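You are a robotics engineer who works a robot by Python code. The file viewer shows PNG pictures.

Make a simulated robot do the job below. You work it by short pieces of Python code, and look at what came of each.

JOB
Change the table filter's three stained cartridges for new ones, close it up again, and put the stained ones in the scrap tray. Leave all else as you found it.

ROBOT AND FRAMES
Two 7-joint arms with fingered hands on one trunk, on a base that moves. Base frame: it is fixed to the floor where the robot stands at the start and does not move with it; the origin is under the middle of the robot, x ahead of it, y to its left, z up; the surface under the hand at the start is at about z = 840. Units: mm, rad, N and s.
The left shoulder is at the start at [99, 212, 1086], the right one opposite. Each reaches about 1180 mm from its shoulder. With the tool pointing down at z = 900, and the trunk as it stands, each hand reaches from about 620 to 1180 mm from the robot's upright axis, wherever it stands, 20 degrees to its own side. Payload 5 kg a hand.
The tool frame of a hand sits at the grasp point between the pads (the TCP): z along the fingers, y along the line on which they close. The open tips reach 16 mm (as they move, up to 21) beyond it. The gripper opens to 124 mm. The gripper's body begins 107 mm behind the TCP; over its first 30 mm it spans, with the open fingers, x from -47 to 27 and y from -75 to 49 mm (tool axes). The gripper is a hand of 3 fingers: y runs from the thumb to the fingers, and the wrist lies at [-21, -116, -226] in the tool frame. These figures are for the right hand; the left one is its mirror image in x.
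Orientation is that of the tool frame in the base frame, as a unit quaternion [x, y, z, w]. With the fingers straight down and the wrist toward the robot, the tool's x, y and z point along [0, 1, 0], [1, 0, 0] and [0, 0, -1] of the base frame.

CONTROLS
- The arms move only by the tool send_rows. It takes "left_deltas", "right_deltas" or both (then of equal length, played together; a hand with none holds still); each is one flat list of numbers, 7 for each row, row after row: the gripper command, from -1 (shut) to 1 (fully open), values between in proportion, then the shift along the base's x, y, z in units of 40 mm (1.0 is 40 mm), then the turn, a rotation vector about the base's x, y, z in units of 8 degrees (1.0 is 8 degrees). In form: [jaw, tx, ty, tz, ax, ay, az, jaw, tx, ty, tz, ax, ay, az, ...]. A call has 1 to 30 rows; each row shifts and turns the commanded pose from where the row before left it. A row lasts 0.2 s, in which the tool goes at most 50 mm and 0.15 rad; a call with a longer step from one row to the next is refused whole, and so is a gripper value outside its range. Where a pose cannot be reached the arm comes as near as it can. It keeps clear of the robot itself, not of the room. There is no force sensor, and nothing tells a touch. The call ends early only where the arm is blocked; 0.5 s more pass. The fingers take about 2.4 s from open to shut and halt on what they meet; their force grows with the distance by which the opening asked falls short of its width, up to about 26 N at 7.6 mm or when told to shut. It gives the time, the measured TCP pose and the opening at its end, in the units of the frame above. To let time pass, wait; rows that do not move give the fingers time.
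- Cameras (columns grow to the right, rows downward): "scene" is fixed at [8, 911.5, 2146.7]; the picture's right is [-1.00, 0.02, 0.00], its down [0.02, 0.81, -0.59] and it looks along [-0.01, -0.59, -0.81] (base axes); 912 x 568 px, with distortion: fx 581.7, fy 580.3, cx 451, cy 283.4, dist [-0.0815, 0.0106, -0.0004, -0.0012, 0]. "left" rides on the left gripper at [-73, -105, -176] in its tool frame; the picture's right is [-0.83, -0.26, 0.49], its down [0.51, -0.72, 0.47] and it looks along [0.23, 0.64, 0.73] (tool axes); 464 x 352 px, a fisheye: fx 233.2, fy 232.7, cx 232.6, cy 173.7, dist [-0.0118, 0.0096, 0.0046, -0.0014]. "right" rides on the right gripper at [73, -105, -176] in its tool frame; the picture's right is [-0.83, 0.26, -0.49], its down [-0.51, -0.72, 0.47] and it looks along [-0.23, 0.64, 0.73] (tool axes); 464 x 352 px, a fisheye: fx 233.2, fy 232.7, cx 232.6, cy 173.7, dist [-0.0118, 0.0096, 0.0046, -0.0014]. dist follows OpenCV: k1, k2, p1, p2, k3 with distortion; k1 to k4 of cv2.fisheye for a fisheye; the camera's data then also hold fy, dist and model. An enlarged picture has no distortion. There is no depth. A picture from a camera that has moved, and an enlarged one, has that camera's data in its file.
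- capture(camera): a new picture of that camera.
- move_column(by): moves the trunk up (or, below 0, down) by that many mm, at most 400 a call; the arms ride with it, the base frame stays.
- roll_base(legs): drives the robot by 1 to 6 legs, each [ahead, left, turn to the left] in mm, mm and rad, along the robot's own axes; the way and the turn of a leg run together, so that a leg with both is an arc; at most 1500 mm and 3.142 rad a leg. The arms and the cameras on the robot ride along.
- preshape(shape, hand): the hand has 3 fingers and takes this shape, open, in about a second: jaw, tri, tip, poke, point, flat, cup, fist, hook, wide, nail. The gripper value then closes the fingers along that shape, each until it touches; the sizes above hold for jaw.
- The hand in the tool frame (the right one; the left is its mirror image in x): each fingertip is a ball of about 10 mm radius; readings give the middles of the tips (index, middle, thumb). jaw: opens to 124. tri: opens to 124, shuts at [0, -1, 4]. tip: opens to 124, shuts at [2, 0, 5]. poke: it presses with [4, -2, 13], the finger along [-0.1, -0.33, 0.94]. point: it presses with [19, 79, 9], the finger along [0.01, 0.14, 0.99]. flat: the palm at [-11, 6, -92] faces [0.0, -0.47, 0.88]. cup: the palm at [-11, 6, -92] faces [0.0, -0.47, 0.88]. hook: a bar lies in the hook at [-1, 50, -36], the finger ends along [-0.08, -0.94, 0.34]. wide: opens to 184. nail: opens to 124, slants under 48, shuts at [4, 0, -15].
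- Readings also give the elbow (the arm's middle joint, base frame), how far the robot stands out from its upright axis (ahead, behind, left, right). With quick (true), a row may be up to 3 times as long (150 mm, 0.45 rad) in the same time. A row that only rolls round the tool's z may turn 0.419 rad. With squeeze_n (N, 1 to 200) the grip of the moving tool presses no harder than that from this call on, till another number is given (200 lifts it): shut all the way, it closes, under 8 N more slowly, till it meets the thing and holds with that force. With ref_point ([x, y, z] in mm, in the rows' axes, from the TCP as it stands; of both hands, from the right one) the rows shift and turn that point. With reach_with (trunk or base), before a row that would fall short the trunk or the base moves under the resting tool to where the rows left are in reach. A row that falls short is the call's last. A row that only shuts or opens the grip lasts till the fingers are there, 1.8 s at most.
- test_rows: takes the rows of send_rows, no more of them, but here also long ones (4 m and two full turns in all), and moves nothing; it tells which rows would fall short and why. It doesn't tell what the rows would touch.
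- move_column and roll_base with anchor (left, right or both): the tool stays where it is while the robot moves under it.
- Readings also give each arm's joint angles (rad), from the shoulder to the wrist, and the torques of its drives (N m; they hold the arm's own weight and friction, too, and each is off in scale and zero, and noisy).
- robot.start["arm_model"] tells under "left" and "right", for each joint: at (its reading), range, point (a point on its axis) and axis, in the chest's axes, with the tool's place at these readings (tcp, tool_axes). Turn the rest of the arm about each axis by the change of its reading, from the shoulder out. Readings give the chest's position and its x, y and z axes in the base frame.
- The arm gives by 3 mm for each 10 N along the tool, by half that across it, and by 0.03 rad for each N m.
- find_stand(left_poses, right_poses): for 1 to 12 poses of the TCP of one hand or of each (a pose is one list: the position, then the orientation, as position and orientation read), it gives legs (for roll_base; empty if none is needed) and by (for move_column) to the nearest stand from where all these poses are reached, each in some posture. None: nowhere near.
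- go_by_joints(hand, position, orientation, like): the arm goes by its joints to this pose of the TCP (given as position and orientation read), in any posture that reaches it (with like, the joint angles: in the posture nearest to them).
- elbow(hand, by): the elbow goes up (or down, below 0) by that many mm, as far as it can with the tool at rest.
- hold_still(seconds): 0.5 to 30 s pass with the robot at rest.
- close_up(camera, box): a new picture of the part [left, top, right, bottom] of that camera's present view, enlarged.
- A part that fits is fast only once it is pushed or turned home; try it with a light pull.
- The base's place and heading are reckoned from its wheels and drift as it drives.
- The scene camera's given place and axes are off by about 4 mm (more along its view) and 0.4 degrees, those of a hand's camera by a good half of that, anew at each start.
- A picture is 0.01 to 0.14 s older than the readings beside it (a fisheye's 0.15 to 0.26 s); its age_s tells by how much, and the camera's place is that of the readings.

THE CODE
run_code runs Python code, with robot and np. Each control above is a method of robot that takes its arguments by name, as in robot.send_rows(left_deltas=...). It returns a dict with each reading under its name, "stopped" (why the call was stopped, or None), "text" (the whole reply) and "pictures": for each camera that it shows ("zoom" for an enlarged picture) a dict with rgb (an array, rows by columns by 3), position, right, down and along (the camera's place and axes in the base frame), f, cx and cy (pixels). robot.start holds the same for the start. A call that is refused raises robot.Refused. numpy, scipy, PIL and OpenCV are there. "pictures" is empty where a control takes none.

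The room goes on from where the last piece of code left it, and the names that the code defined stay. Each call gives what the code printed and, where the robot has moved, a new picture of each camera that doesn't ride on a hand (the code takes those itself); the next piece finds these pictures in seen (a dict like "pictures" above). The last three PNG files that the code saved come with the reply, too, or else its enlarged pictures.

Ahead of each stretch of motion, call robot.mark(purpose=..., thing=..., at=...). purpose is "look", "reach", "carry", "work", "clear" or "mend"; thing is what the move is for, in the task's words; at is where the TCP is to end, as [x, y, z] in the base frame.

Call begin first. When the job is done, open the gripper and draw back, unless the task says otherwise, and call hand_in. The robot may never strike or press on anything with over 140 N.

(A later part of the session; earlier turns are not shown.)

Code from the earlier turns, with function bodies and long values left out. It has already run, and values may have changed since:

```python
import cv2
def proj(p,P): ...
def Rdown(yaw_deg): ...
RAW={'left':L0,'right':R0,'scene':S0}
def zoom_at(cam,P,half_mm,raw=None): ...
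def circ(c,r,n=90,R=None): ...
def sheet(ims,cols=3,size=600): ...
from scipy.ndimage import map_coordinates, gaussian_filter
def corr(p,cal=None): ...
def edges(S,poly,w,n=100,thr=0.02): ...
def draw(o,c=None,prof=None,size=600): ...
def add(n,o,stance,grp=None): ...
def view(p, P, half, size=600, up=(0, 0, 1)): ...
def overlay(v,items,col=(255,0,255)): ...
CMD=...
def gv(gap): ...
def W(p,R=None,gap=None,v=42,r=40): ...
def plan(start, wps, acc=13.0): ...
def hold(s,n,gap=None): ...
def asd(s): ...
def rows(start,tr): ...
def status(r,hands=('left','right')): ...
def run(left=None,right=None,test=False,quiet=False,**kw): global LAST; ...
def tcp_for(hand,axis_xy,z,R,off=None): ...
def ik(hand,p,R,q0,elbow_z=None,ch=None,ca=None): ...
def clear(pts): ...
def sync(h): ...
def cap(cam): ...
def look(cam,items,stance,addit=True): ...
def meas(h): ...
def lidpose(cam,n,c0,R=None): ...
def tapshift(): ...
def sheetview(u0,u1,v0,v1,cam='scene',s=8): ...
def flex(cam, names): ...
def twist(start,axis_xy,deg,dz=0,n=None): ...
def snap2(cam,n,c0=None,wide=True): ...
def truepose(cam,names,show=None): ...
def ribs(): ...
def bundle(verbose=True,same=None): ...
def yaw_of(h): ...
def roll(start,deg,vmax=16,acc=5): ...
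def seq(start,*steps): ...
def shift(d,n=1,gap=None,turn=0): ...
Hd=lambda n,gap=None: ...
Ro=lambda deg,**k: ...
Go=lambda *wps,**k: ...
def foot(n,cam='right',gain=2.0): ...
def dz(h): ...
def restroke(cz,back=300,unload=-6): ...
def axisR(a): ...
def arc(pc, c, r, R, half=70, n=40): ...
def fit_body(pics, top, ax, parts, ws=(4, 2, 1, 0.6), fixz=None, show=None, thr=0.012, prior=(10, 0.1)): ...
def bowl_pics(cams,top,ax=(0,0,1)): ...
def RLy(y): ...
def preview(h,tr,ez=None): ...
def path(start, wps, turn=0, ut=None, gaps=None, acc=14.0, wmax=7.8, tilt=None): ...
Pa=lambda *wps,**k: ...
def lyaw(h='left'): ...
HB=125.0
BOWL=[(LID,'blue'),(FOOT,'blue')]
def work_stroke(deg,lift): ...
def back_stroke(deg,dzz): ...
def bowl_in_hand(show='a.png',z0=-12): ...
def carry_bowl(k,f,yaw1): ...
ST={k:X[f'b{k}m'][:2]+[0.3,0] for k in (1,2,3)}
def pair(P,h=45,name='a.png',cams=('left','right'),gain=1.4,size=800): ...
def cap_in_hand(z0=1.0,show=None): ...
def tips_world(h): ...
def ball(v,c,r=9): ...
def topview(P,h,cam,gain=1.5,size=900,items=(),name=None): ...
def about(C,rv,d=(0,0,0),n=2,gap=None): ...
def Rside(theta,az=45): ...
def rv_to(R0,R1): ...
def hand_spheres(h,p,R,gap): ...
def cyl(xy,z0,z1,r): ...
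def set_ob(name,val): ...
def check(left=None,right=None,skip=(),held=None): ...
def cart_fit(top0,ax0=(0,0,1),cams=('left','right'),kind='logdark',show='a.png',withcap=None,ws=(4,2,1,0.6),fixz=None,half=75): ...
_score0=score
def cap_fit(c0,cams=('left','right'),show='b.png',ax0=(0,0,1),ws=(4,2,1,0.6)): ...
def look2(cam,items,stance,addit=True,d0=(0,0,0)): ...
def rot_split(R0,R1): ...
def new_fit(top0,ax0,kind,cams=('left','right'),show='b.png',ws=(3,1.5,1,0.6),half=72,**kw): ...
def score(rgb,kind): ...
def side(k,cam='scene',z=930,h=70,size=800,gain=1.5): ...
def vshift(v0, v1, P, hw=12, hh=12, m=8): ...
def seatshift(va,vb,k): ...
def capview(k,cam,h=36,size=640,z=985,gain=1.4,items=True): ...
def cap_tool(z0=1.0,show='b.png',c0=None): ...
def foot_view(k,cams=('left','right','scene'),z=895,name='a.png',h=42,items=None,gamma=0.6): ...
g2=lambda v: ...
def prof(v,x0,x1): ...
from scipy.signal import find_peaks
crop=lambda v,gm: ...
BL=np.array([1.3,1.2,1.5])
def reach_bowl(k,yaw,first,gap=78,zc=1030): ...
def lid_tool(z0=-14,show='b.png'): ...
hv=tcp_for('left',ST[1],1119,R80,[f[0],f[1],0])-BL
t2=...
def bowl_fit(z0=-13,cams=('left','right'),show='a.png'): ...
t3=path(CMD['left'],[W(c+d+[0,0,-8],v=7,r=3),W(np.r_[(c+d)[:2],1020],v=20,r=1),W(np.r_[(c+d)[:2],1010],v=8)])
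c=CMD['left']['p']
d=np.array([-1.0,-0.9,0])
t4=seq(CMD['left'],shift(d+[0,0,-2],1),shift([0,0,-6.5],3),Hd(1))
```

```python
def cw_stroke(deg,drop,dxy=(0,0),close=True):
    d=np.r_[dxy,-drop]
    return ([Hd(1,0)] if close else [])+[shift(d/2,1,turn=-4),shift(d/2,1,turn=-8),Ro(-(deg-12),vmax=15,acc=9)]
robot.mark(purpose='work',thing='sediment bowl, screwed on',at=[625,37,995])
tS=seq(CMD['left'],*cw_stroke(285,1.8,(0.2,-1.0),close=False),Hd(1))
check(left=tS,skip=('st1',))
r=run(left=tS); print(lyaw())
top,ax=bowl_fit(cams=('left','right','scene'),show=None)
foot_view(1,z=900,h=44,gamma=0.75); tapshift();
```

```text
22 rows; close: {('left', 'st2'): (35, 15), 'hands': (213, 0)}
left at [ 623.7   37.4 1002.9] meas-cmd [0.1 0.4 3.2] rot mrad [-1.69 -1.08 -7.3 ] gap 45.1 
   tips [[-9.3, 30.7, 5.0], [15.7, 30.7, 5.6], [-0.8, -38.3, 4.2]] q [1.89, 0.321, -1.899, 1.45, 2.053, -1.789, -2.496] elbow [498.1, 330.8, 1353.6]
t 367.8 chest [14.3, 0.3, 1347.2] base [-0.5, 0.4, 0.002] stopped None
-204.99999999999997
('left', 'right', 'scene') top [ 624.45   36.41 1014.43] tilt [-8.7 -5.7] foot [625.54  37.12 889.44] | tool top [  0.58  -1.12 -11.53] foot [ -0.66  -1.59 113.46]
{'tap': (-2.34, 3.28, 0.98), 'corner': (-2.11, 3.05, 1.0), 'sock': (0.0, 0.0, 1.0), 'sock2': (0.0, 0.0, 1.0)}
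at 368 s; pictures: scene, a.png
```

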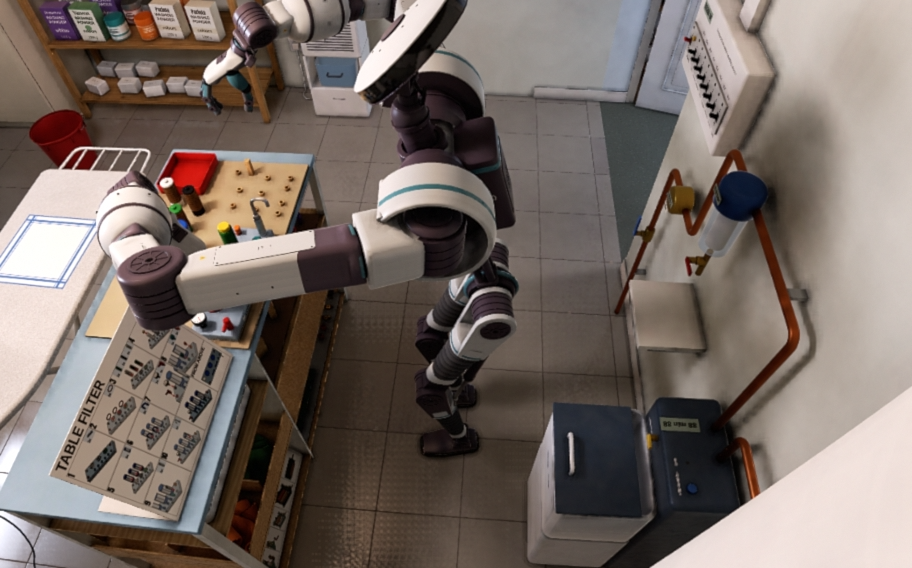

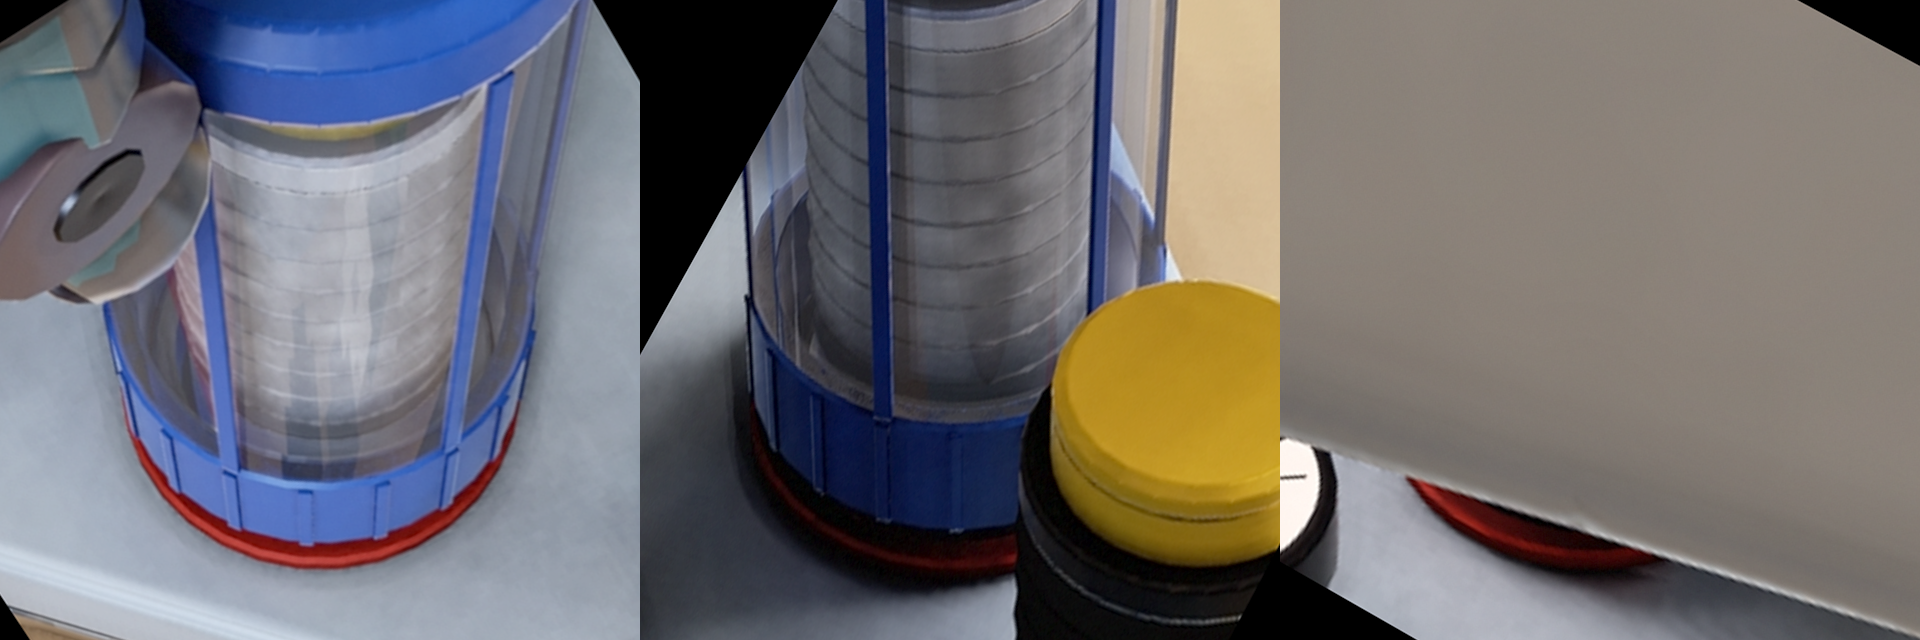

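```python
for i in range(2):
    r=run(left=seq(CMD['left'],*back_stroke(285,-0.5 if i==0 else -1.1)),quiet=True)
    if i==0: foot_view(1,z=900,h=44,gamma=0.75,name='b.png')
    r=run(left=seq(CMD['left'],*cw_stroke(285,1.3)))
r=run(left=hold(CMD['left'],1),quiet=True)
top,ax=bowl_fit(cams=('left','right'),show=None)
foot_view(1,z=900,h=44,gamma=0.75); tapshift();
```

```text
left at [624.   36.2 997.4] meas-cmd [ 0.4 -0.8 -0.5] rot mrad [ -5.98   5.67 -12.81] gap 43.5 
   tips [[-8.9, 32.1, 5.0], [16.3, 28.8, 5.2], [-0.5, -36.9, 3.8]] q [1.902, 0.316, -1.923, 1.449, 2.068, -1.77, -2.512] elbow [503.4, 328.5, 1361.2]
t 379.3 chest [14.3, -2.1, 1347.1] base [-0.5, 0.4, 0.002] stopped None
left at [624.1  35.5 995.7] meas-cmd [ 0.5 -1.5  0.2] rot mrad [ -0.46   4.45 -10.06] gap 44.3 
   tips [[-8.1, 32.1, 5.3], [15.1, 30.8, 4.7], [0.9, -37.6, 3.7]] q [1.902, 0.316, -1.922, 1.449, 2.066, -1.773, -2.508] elbow [498.9, 326.4, 1357.7]
t 390.9 chest [15.3, -2.1, 1344.4] base [-0.5, 0.4, 0.002] stopped None
('left', 'right') top [ 624.92   34.32 1010.8 ] tilt [  3.43 -23.56] foot [624.49  37.27 885.83] | tool top [  0.73  -1.17 -15.  ] foot [ -1.9   -0.2  109.96]
{'tap': (-2.34, 3.28, 0.98), 'corner': (-2.11, 3.05, 1.0), 'sock': (0.0, 0.0, 1.0), 'sock2': (0.0, 0.0, 1.0)}
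at 391 s; pictures: scene, b.png, a.png
```

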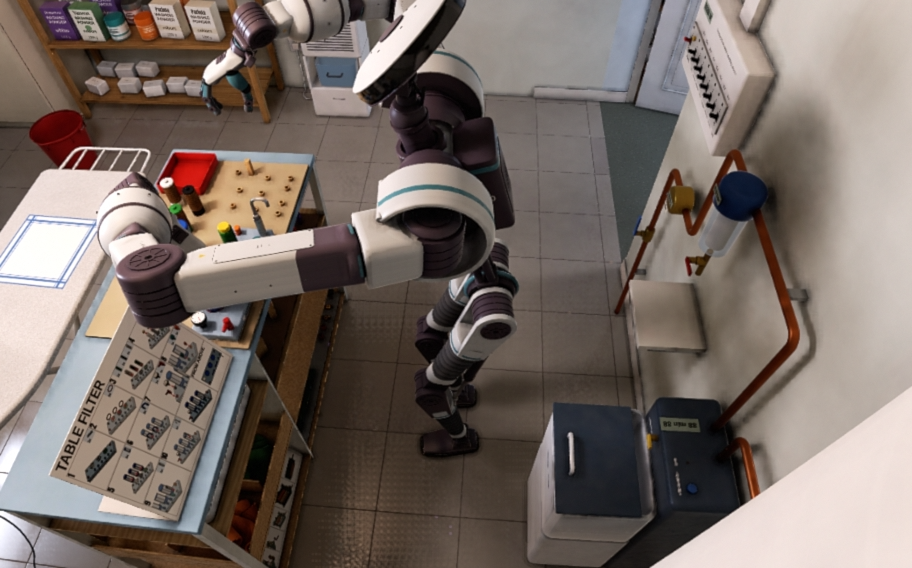

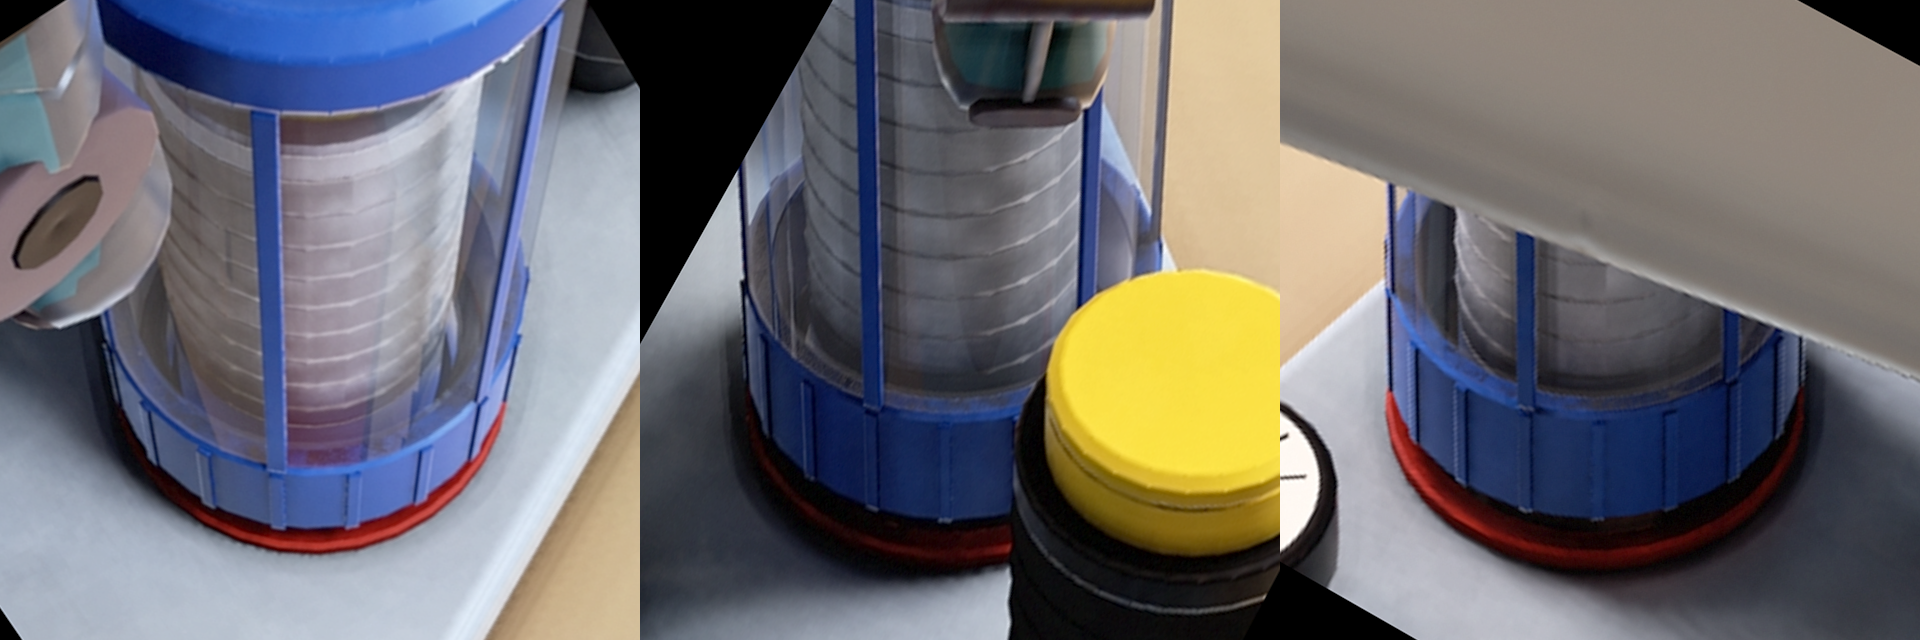

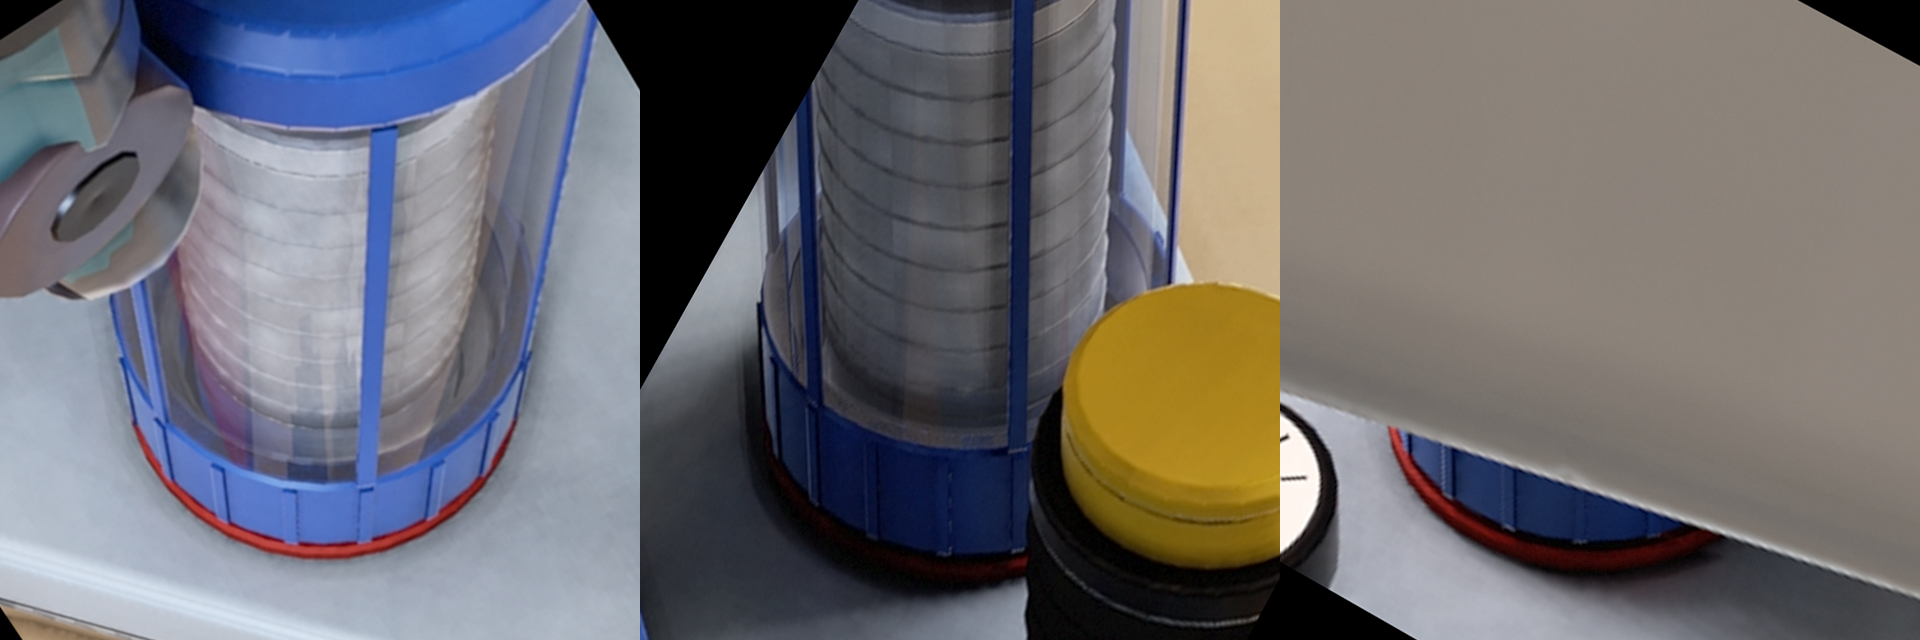

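```python
def strut_angle(k,cam='left',z=935,show=None):
    # angle (deg, mod 72) of the bowl's struts, from an unrolled picture of its near side
    cap(cam); raw=corr(RAW[cam]); c=np.r_[ST[k],z-10]; pc=corr(zoom_at(cam,c,62,raw))
    a0=np.degrees(np.arctan2(*(pc['position'][:2]-ST[k])[::-1])); A=a0+np.arange(-65,65,0.25); Zs=np.arange(z+22,z-50,-0.25)
    AA,ZZ=np.meshgrid(np.radians(A),Zs); P=np.stack([ST[k][0]+28*np.cos(AA),ST[k][1]+28*np.sin(AA),ZZ],-1).reshape(-1,3)
    uv=proj(pc,P).astype(np.float32); im=cv2.remap(pc['rgb'],uv[:,0].reshape(AA.shape),uv[:,1].reshape(AA.shape),cv2.INTER_CUBIC)
    s=_score0(im,'blue')[(Zs<z+3)&(Zs>z-22)].mean(0); s=gaussian_filter(s,4)-gaussian_filter(s,40)
    i,_=find_peaks(s,prominence=0.04,distance=120); 
    return [round(float(x),1) for x in A[i]],np.clip(255*(im/255.)**0.7,0,255).astype(np.uint8)
r=run(left=seq(CMD['left'],*back_stroke(285,-1.1)),quiet=True)
a0,im0=strut_angle(1); print('before',a0)
r=run(left=seq(CMD['left'],*cw_stroke(245,1.1),Hd(1)))
a1,im1=strut_angle(1); print('after',a1, lyaw())
sheet([im0,im1],2,800).save('b.png')
foot_view(1,z=900,h=44,gamma=0.75); tapshift();
```

```text
before [-98.5, -40.7]
left at [625.   35.8 992.6] meas-cmd [ 1.4 -1.2 -0.7] rot mrad [-7.94  6.09 -6.42] gap 43.8 
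   tips [[-8.8, 32.7, 6.3], [16.6, 29.4, 5.4], [-0.8, -37.1, 5.0]] q [1.843, 0.443, -1.843, 1.447, 2.227, -1.539, -1.986] elbow [481.8, 385.6, 1335.0]
t 402.4 chest [16.6, -0.4, 1347.2] base [-0.5, 0.4, 0.002] stopped None
after [-10.8, 20.7, 79.9] -165.0
{'tap': (-2.11, 3.52, 0.98), 'corner': (-1.88, 3.28, 1.0), 'sock': (0.0, 0.0, 1.0), 'sock2': (0.0, 0.0, 1.0)}
at 402 s; pictures: scene, b.png, a.png
```

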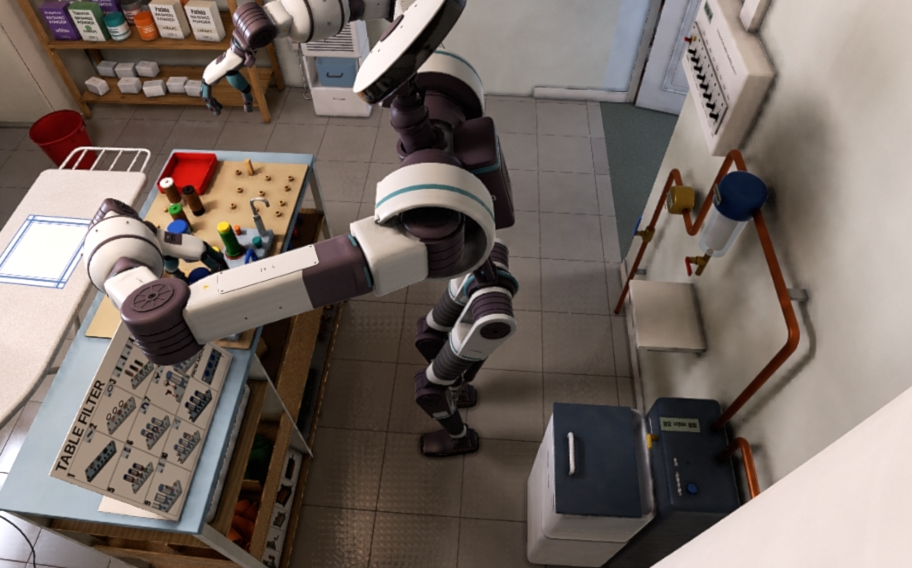

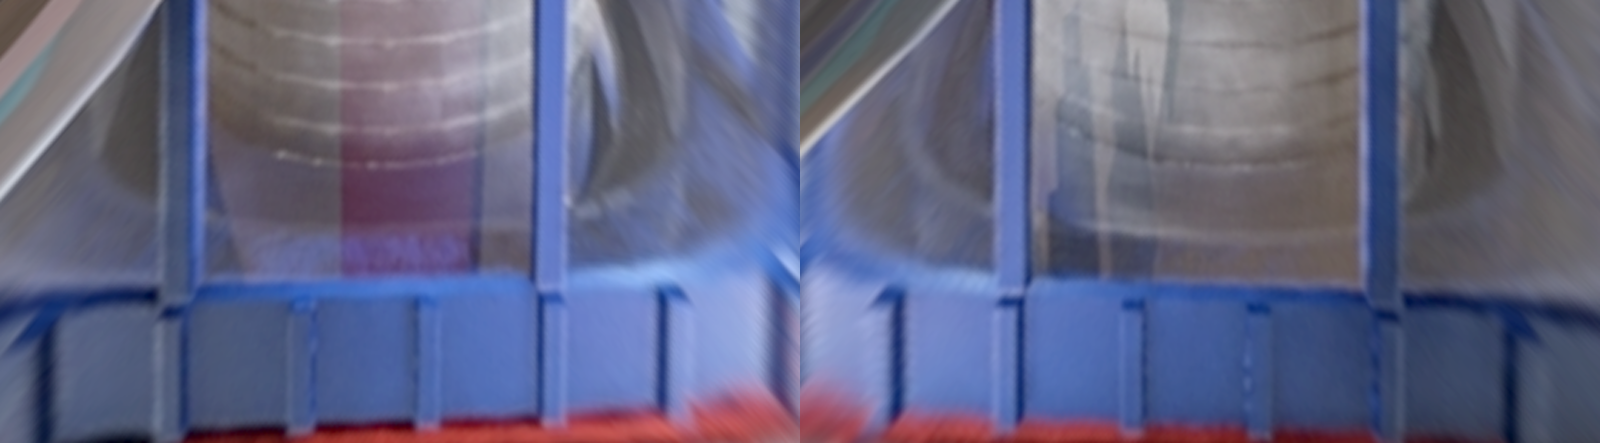

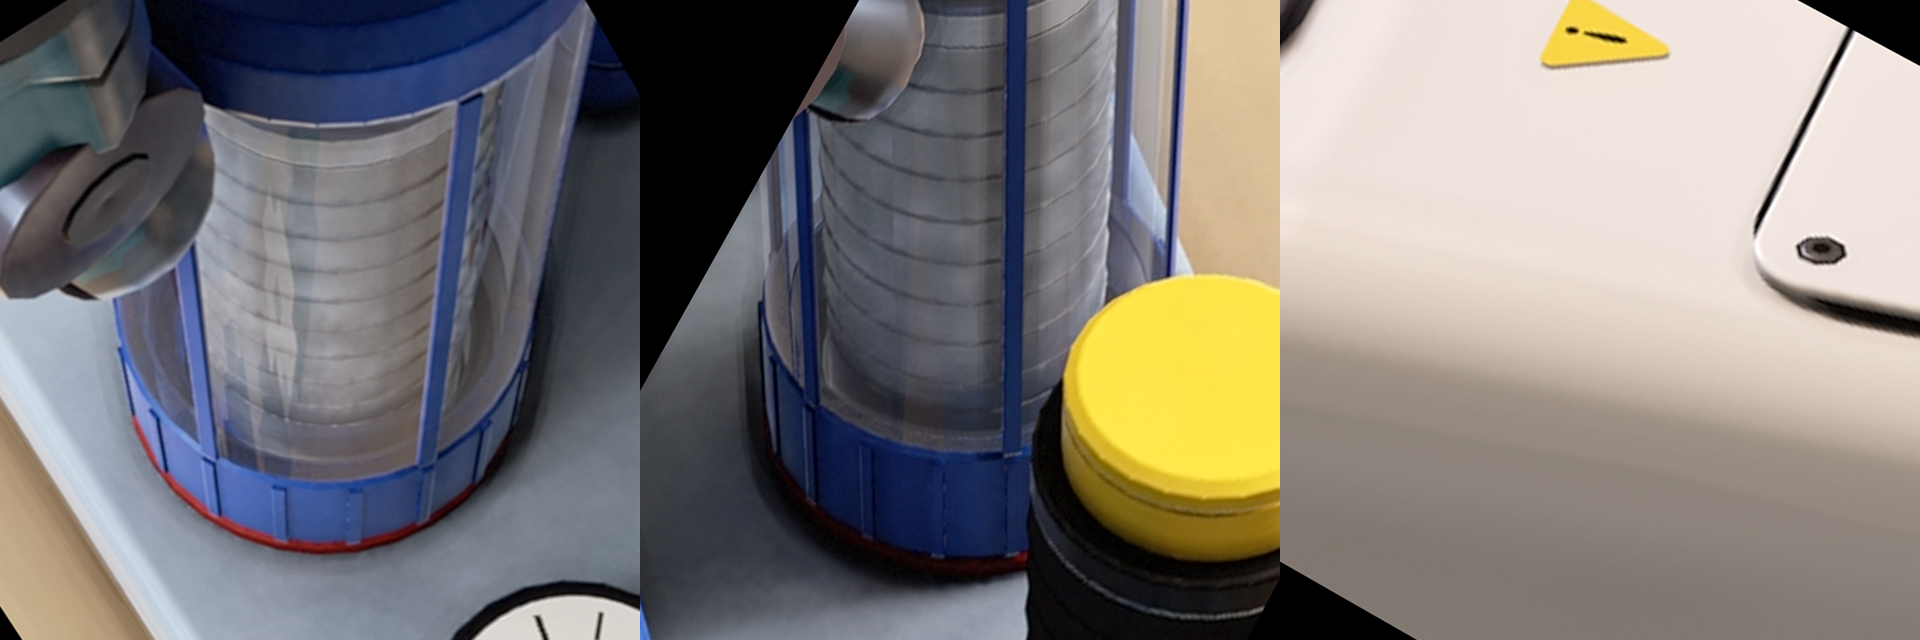

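```python
r=run(left=seq(CMD['left'],Ro(-40,vmax=8,acc=4),Hd(1)))
a2,im2=strut_angle(1); print('after',a2, lyaw())
sheet([im1,im2],2,800).save('b.png')
foot_view(1,z=900,h=44,gamma=0.75); tapshift();
```

```text
left at [625.1  41.3 994.5] meas-cmd [1.5 4.3 1.2] rot mrad [ 1.22  5.52 16.02] gap 44.7 
   tips [[-8.0, 30.0, 4.8], [16.6, 29.4, 5.4], [-7.4, -36.4, 4.1]] q [1.871, 0.33, -1.883, 1.443, 2.042, -1.794, -2.478] elbow [499.8, 333.2, 1347.1]
t 404.1 chest [16.3, 1.2, 1346.2] base [-0.5, 0.4, 0.002] stopped None
after [-32.2, 7.8, 65.6] -204.99999999999997
{'tap': (-2.11, 3.52, 0.98), 'corner': (-1.88, 3.28, 1.0), 'sock': (0.0, 0.0, 1.0), 'sock2': (0.0, 0.0, 1.0)}
at 404 s; pictures: scene, b.png, a.png
```

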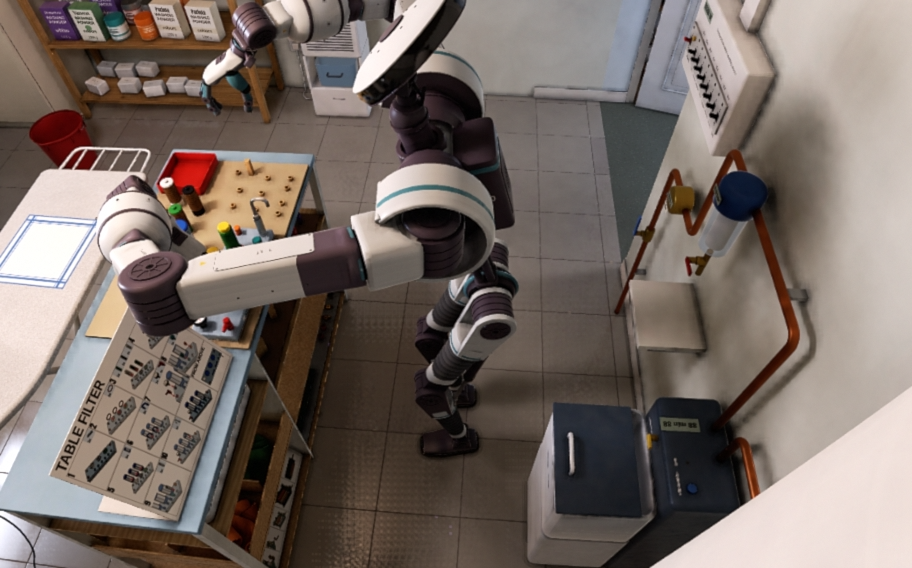

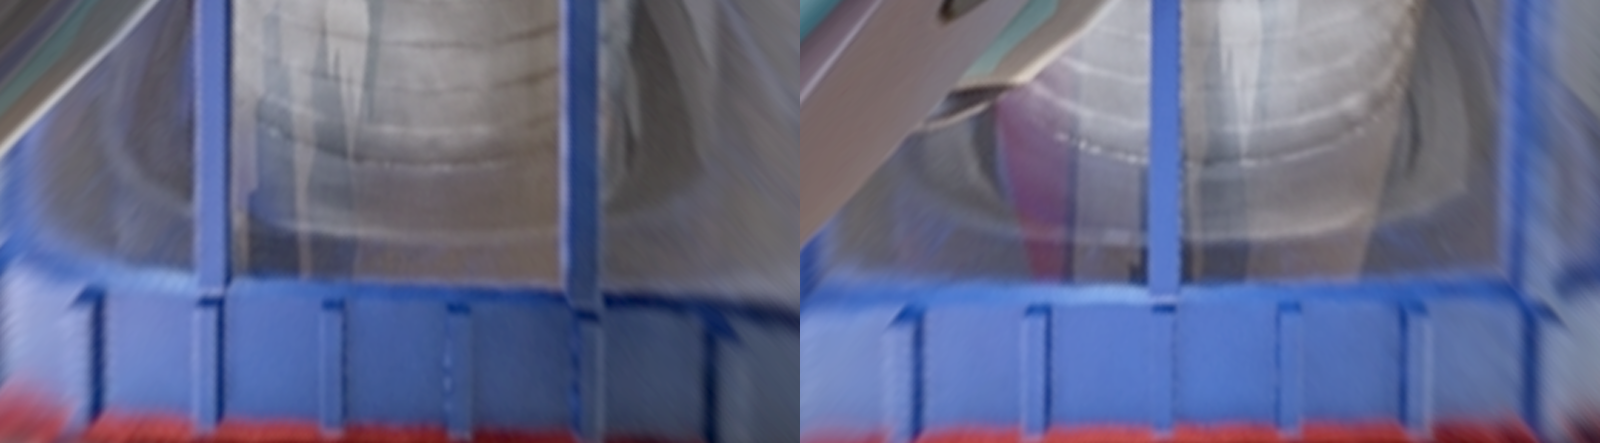

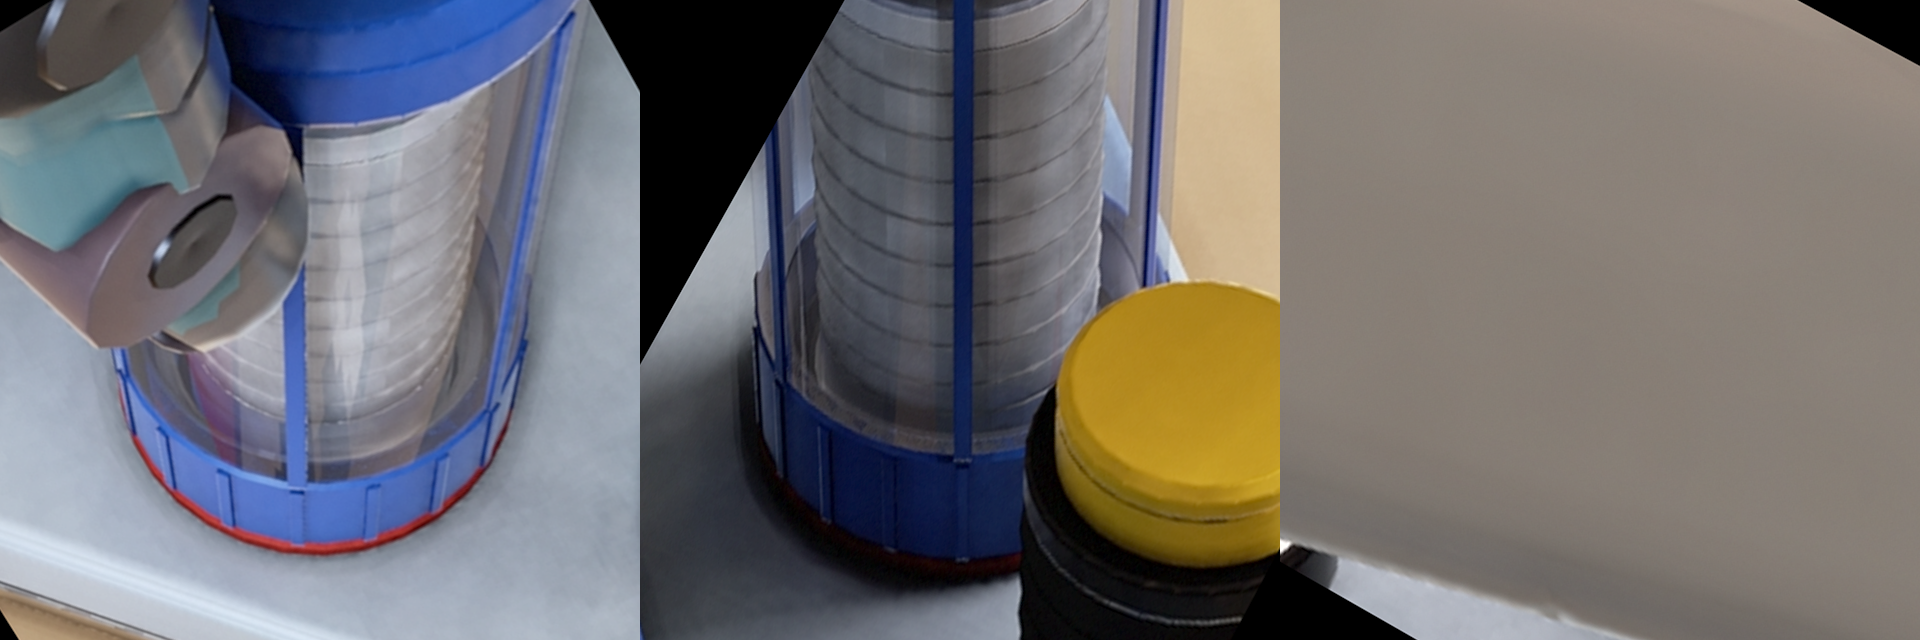

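```python
set_ob('st1',cyl(ST[1],879,1010,28.3))
def plan_next(k,ypick,show=True):
    t0=seq(CMD['left'],shift([0,0,3],1,turn=2),Hd(1),Hd(1,66)); s=asd(t0[-1])
    y0=lyaw()+2
    g,wps=reach_bowl(k,ypick,[W(s['p']+[0,0,58],v=22,r=28,gap=70)],zc=1040)
    t1=path(s,wps,turn=ypick-y0,ut=(0.5,2.75))
    s1=asd(t1[-1]); c=s1['p']; hv=tcp_for('left',ST[k],1119,Rdown(80),[2,-2,0])-BL
    t2=path(s1,[W(c+[0,0,15],v=14,r=3),W(c+[-10,0,168],v=36,r=85),W(hv+[0,0,12],r=14),W(hv,v=12)],turn=80-ypick,ut=(1.1,3.6))
    if show:
        check(left=t1); preview('left',t0+t1); check(left=t2,held={'left':(-14,111,28.3)},skip=('bowl%d'%k,)); preview('left',t0+t1+t2)
        run(left=t0+t1+t2,test=True)
    return g,t0,t1,t2
g,t0,t1,t2=plan_next(2,-55)
```

```text
25 rows; close: {('left', 'st1'): (3, 0), ('left', 'bowl2'): (9, 23), 'hands': (293, 0)}
forearm to sheet, least 145.0 end q [ 2.01  0.24 -2.25  1.22  2.22 -0.41 -0.33] elbow [ 504.  296. 1395.]
22 rows; close: {('left load', 'st2'): (16, 21), ('left load', 'st1'): (35, 21), 'hands': (101, 20)}
forearm to sheet, least 150.0 end q [ 2.66 -0.25 -2.54  1.72  2.26 -1.22  2.59] elbow [ 370.   74. 1656.]
50 rows: every row is in reach
left fingertips at the last pose, as now bent (base frame): [[632.0, -24.0, 1114.0], [607.0, -20.0, 1114.0], [618.0, -89.0, 1115.0]]
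at 404 s; pictures: scene
```

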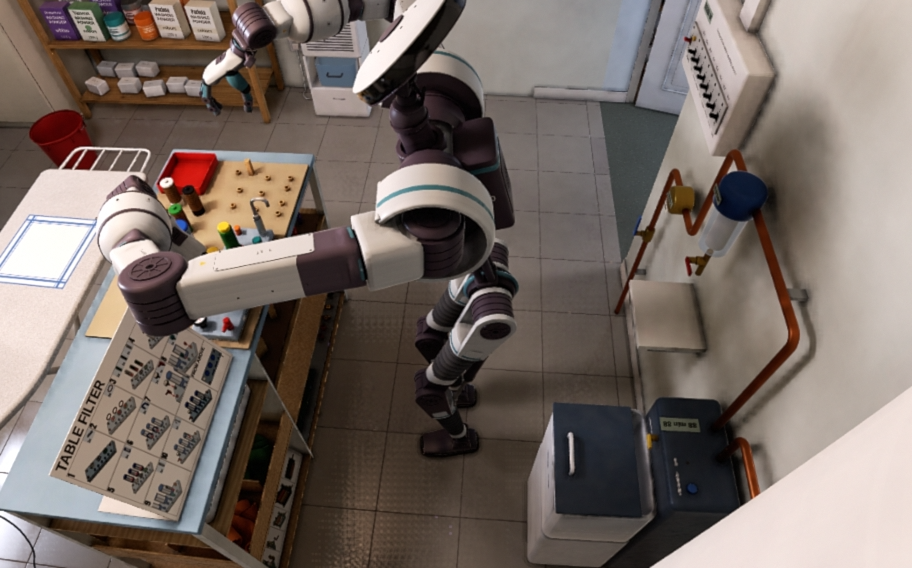

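```python
robot.mark(purpose='work',thing='sediment bowl, light pull',at=(CMD['left']['p']+[0,0,3]).tolist())
r=run(left=t0[:2],quiet=True); print('dz',dz('left')); foot_view(1,cams=('left','right'),z=900,h=44,gamma=0.75,name='c.png')
robot.mark(purpose='clear',thing='sediment bowl',at=(CMD['left']['p']+[0,0,58]).tolist())
r=run(left=t0[2:],quiet=True); print(r['left_finger_gap'])
robot.mark(purpose='reach',thing='carbon bowl',at=g.tolist())
r=run(left=t1+hold(t1[-1],1))
t,f=bowl_in_hand('a.png',-13)
```

```text
dz -1.0000000000002274
66.8
left at [847.  -68.4 962.5] meas-cmd [1.4  1.65 2.  ] rot mrad [-1.91 -0.6  -1.52] gap 76.2 
   tips [[-8.3, 48.3, 5.1], [15.6, 47.7, 4.1], [0.0, -50.3, 2.7]] q [1.99, 0.251, -2.218, 1.216, 2.166, -0.433, -0.305] elbow [506.3, 301.2, 1388.5]
t 411.8 chest [16.2, 0.2, 1346.1] base [-0.5, 0.4, 0.002] stopped None
bowl top [848.37 -66.15 973.17] tilt [2.44 0.33] | tool frame top [  2.41  -1.04 -10.67] foot [  2.21  -1.42 114.32]
at 412 s; pictures: scene, c.png, a.png
```

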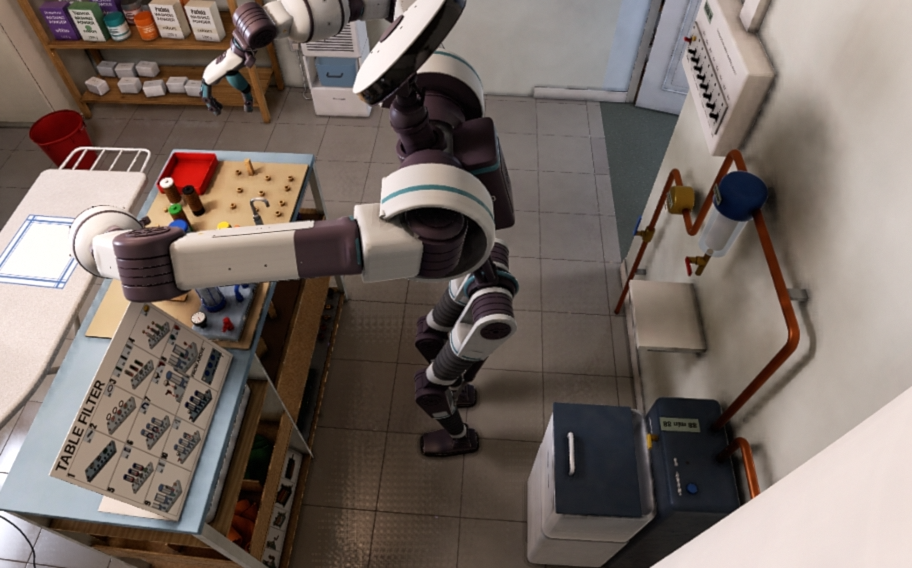

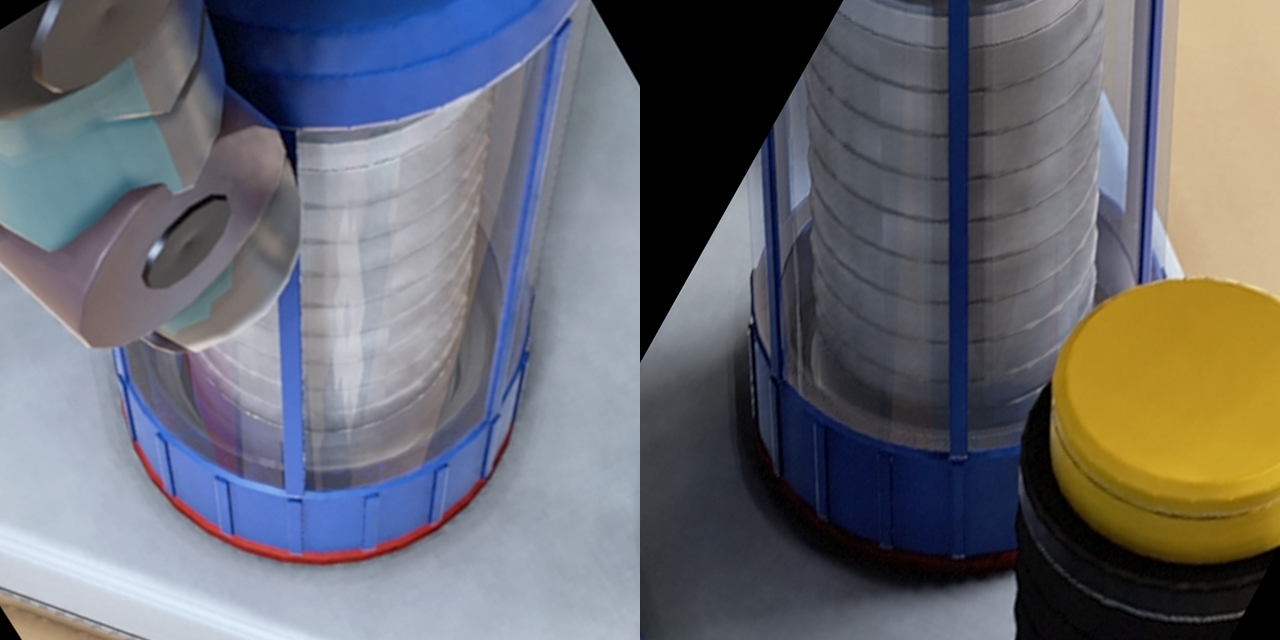

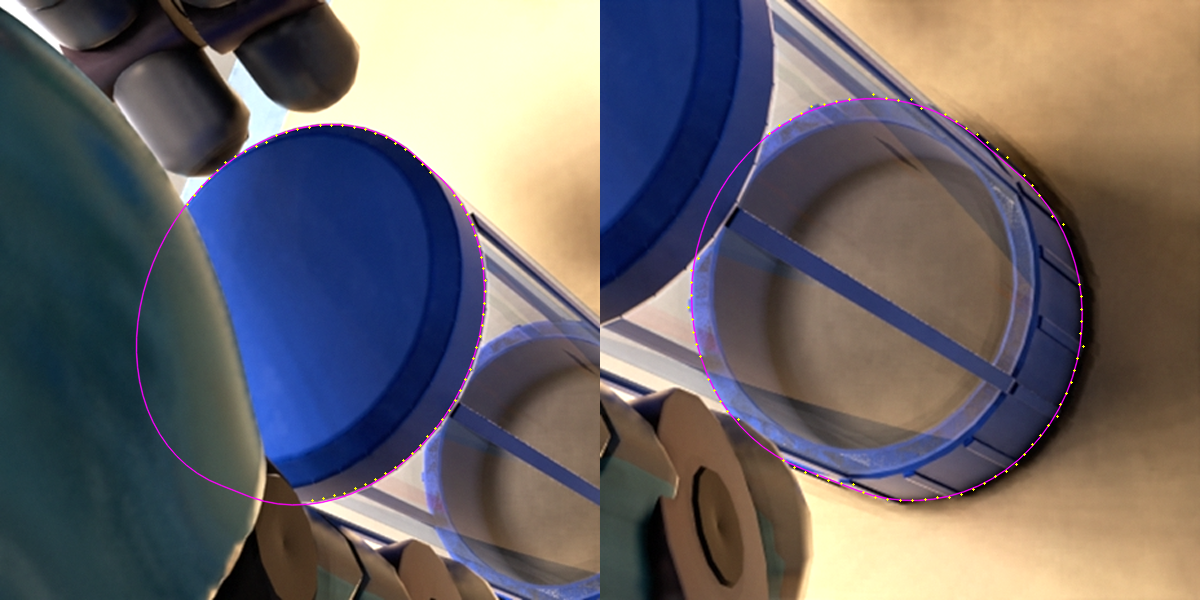

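```python
r=run(left=hold(CMD['left'],1,0),squeeze_n=13,quiet=True); print(r['left_finger_gap'])
t,f=bowl_in_hand(None,-13)
set_ob('bowl2',None)
def carry_back(k,off):
    c=CMD['left']['p']; hv=tcp_for('left',ST[k],1117,Rdown(80),[off[0],off[1],0])-BL
    t2=path(CMD['left'],[W(c+[0,0,15],v=14,r=3),W(c+[-10,0,168],v=36,r=85),W(hv+[0,0,12],r=14),W(hv,v=12)],turn=80-lyaw(),ut=(1.1,3.6))
    check(left=t2,held={'left':(-14,111,28.3)}); return hv,t2
hv,t2=carry_back(2,[1.5,-2.3])
robot.mark(purpose='carry',thing='carbon bowl',at=[hv[0],hv[1],1004])
r=run(left=t2+hold(t2[-1],1))
top,ax=bowl_fit(cams=('left','right'),show=None); print('foot - station',(top-ax*HB)[:2]-ST[2])
pair(np.r_[ST[2],1000],60,'b.png',gain=1.3)
```

```text
47.2
bowl top [846.91 -64.83 976.77] tilt [-0.59 10.27] | tool frame top [  2.16  -3.   -14.16] foot [  1.01  -2.05 110.83]
22 rows; close: {('left load', 'st2'): (14, 21), ('left load', 'st1'): (34, 21), 'hands': (101, 20)}
left at [ 618.3  -50.2 1117.9] meas-cmd [1.5  1.99 2.4 ] rot mrad [ 1.64 -4.16 -1.72] gap 45.3 
   tips [[-7.6, 32.3, 4.3], [16.3, 30.4, 4.4], [0.8, -35.8, 4.2]] q [2.286, 0.101, -2.068, 1.717, 1.782, -1.717, 2.833] elbow [473.4, 229.2, 1530.3]
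t 418.5 chest [16.8, -0.0, 1343.9] base [-0.5, 0.4, 0.002] stopped None
('left', 'right') top [ 615.34  -49.71 1128.64] tilt [-15.58   4.03] foot [ 617.28  -50.21 1003.65] | tool top [  2.96  -0.01 -10.75] foot [  1.43  -0.46 114.24]
foot - station [1.06 2.78]
at 419 s; pictures: scene, b.png
```

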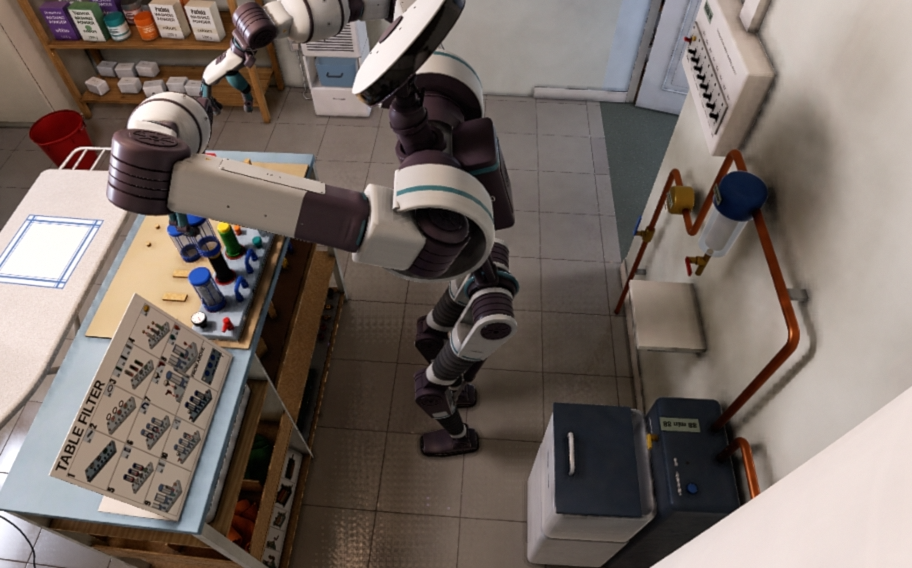

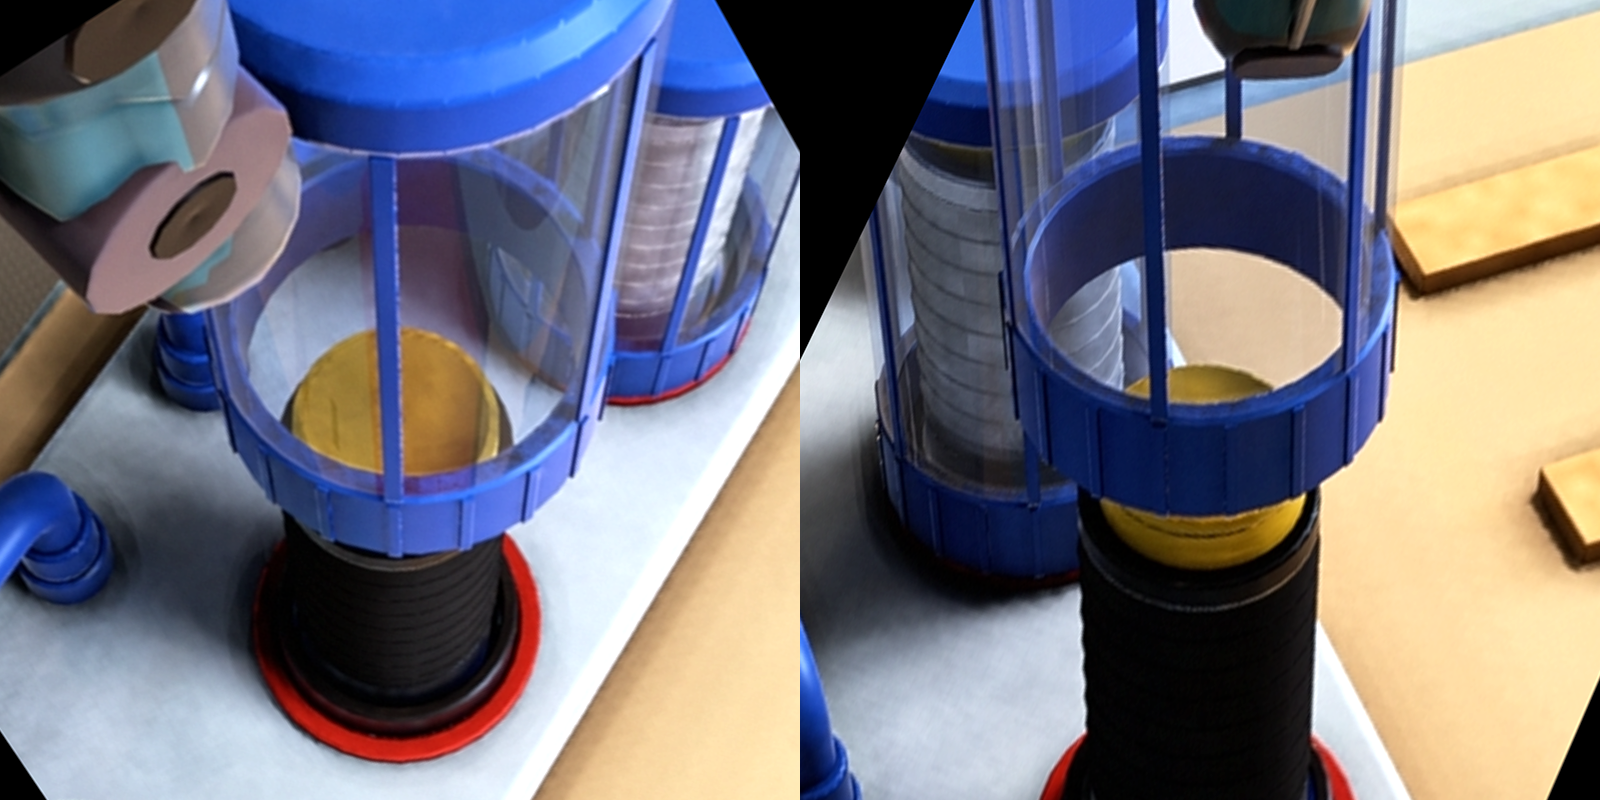

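```python
def lower_bowl(k,d,z=1010):
    c=CMD['left']['p']; d=np.r_[d,0]
    t3=path(CMD['left'],[W(c+d+[0,0,-8],v=7,r=3),W(np.r_[(c+d)[:2],z+10],v=20,r=1),W(np.r_[(c+d)[:2],z],v=8)])
    r=run(left=t3+hold(t3[-1],1))
    top,ax=bowl_fit(cams=('left','right','scene'),show=None); print('foot - station',(top-ax*HB)[:2]-ST[k])
    foot_view(k,z=900,h=44,items=[circ(np.r_[ST[k],880],28.2)],gamma=0.7)
lower_bowl(2,[-1.1,-2.3])
```

```text
left at [ 616.1  -52.3 1009.6] meas-cmd [ 0.4   2.19 -0.4 ] rot mrad [ 1.82 -2.17 -1.72] gap 45.3 
   tips [[-7.6, 32.3, 4.3], [16.3, 30.4, 4.4], [0.8, -35.8, 4.2]] q [2.136, 0.056, -2.149, 1.686, 1.679, -1.627, 2.899] elbow [496.8, 210.3, 1469.7]
t 420.9 chest [15.5, 0.4, 1347.6] base [-0.5, 0.4, 0.002] stopped None
('left', 'right', 'scene') top [ 614.73  -53.3  1023.07] tilt [-13.57  -0.06] foot [616.43 -53.29 898.08] | tool top [  1.15  -1.19 -13.47] foot [ -0.3   -1.16 111.52]
foot - station [ 0.21 -0.3 ]
at 421 s; pictures: scene, a.png
```

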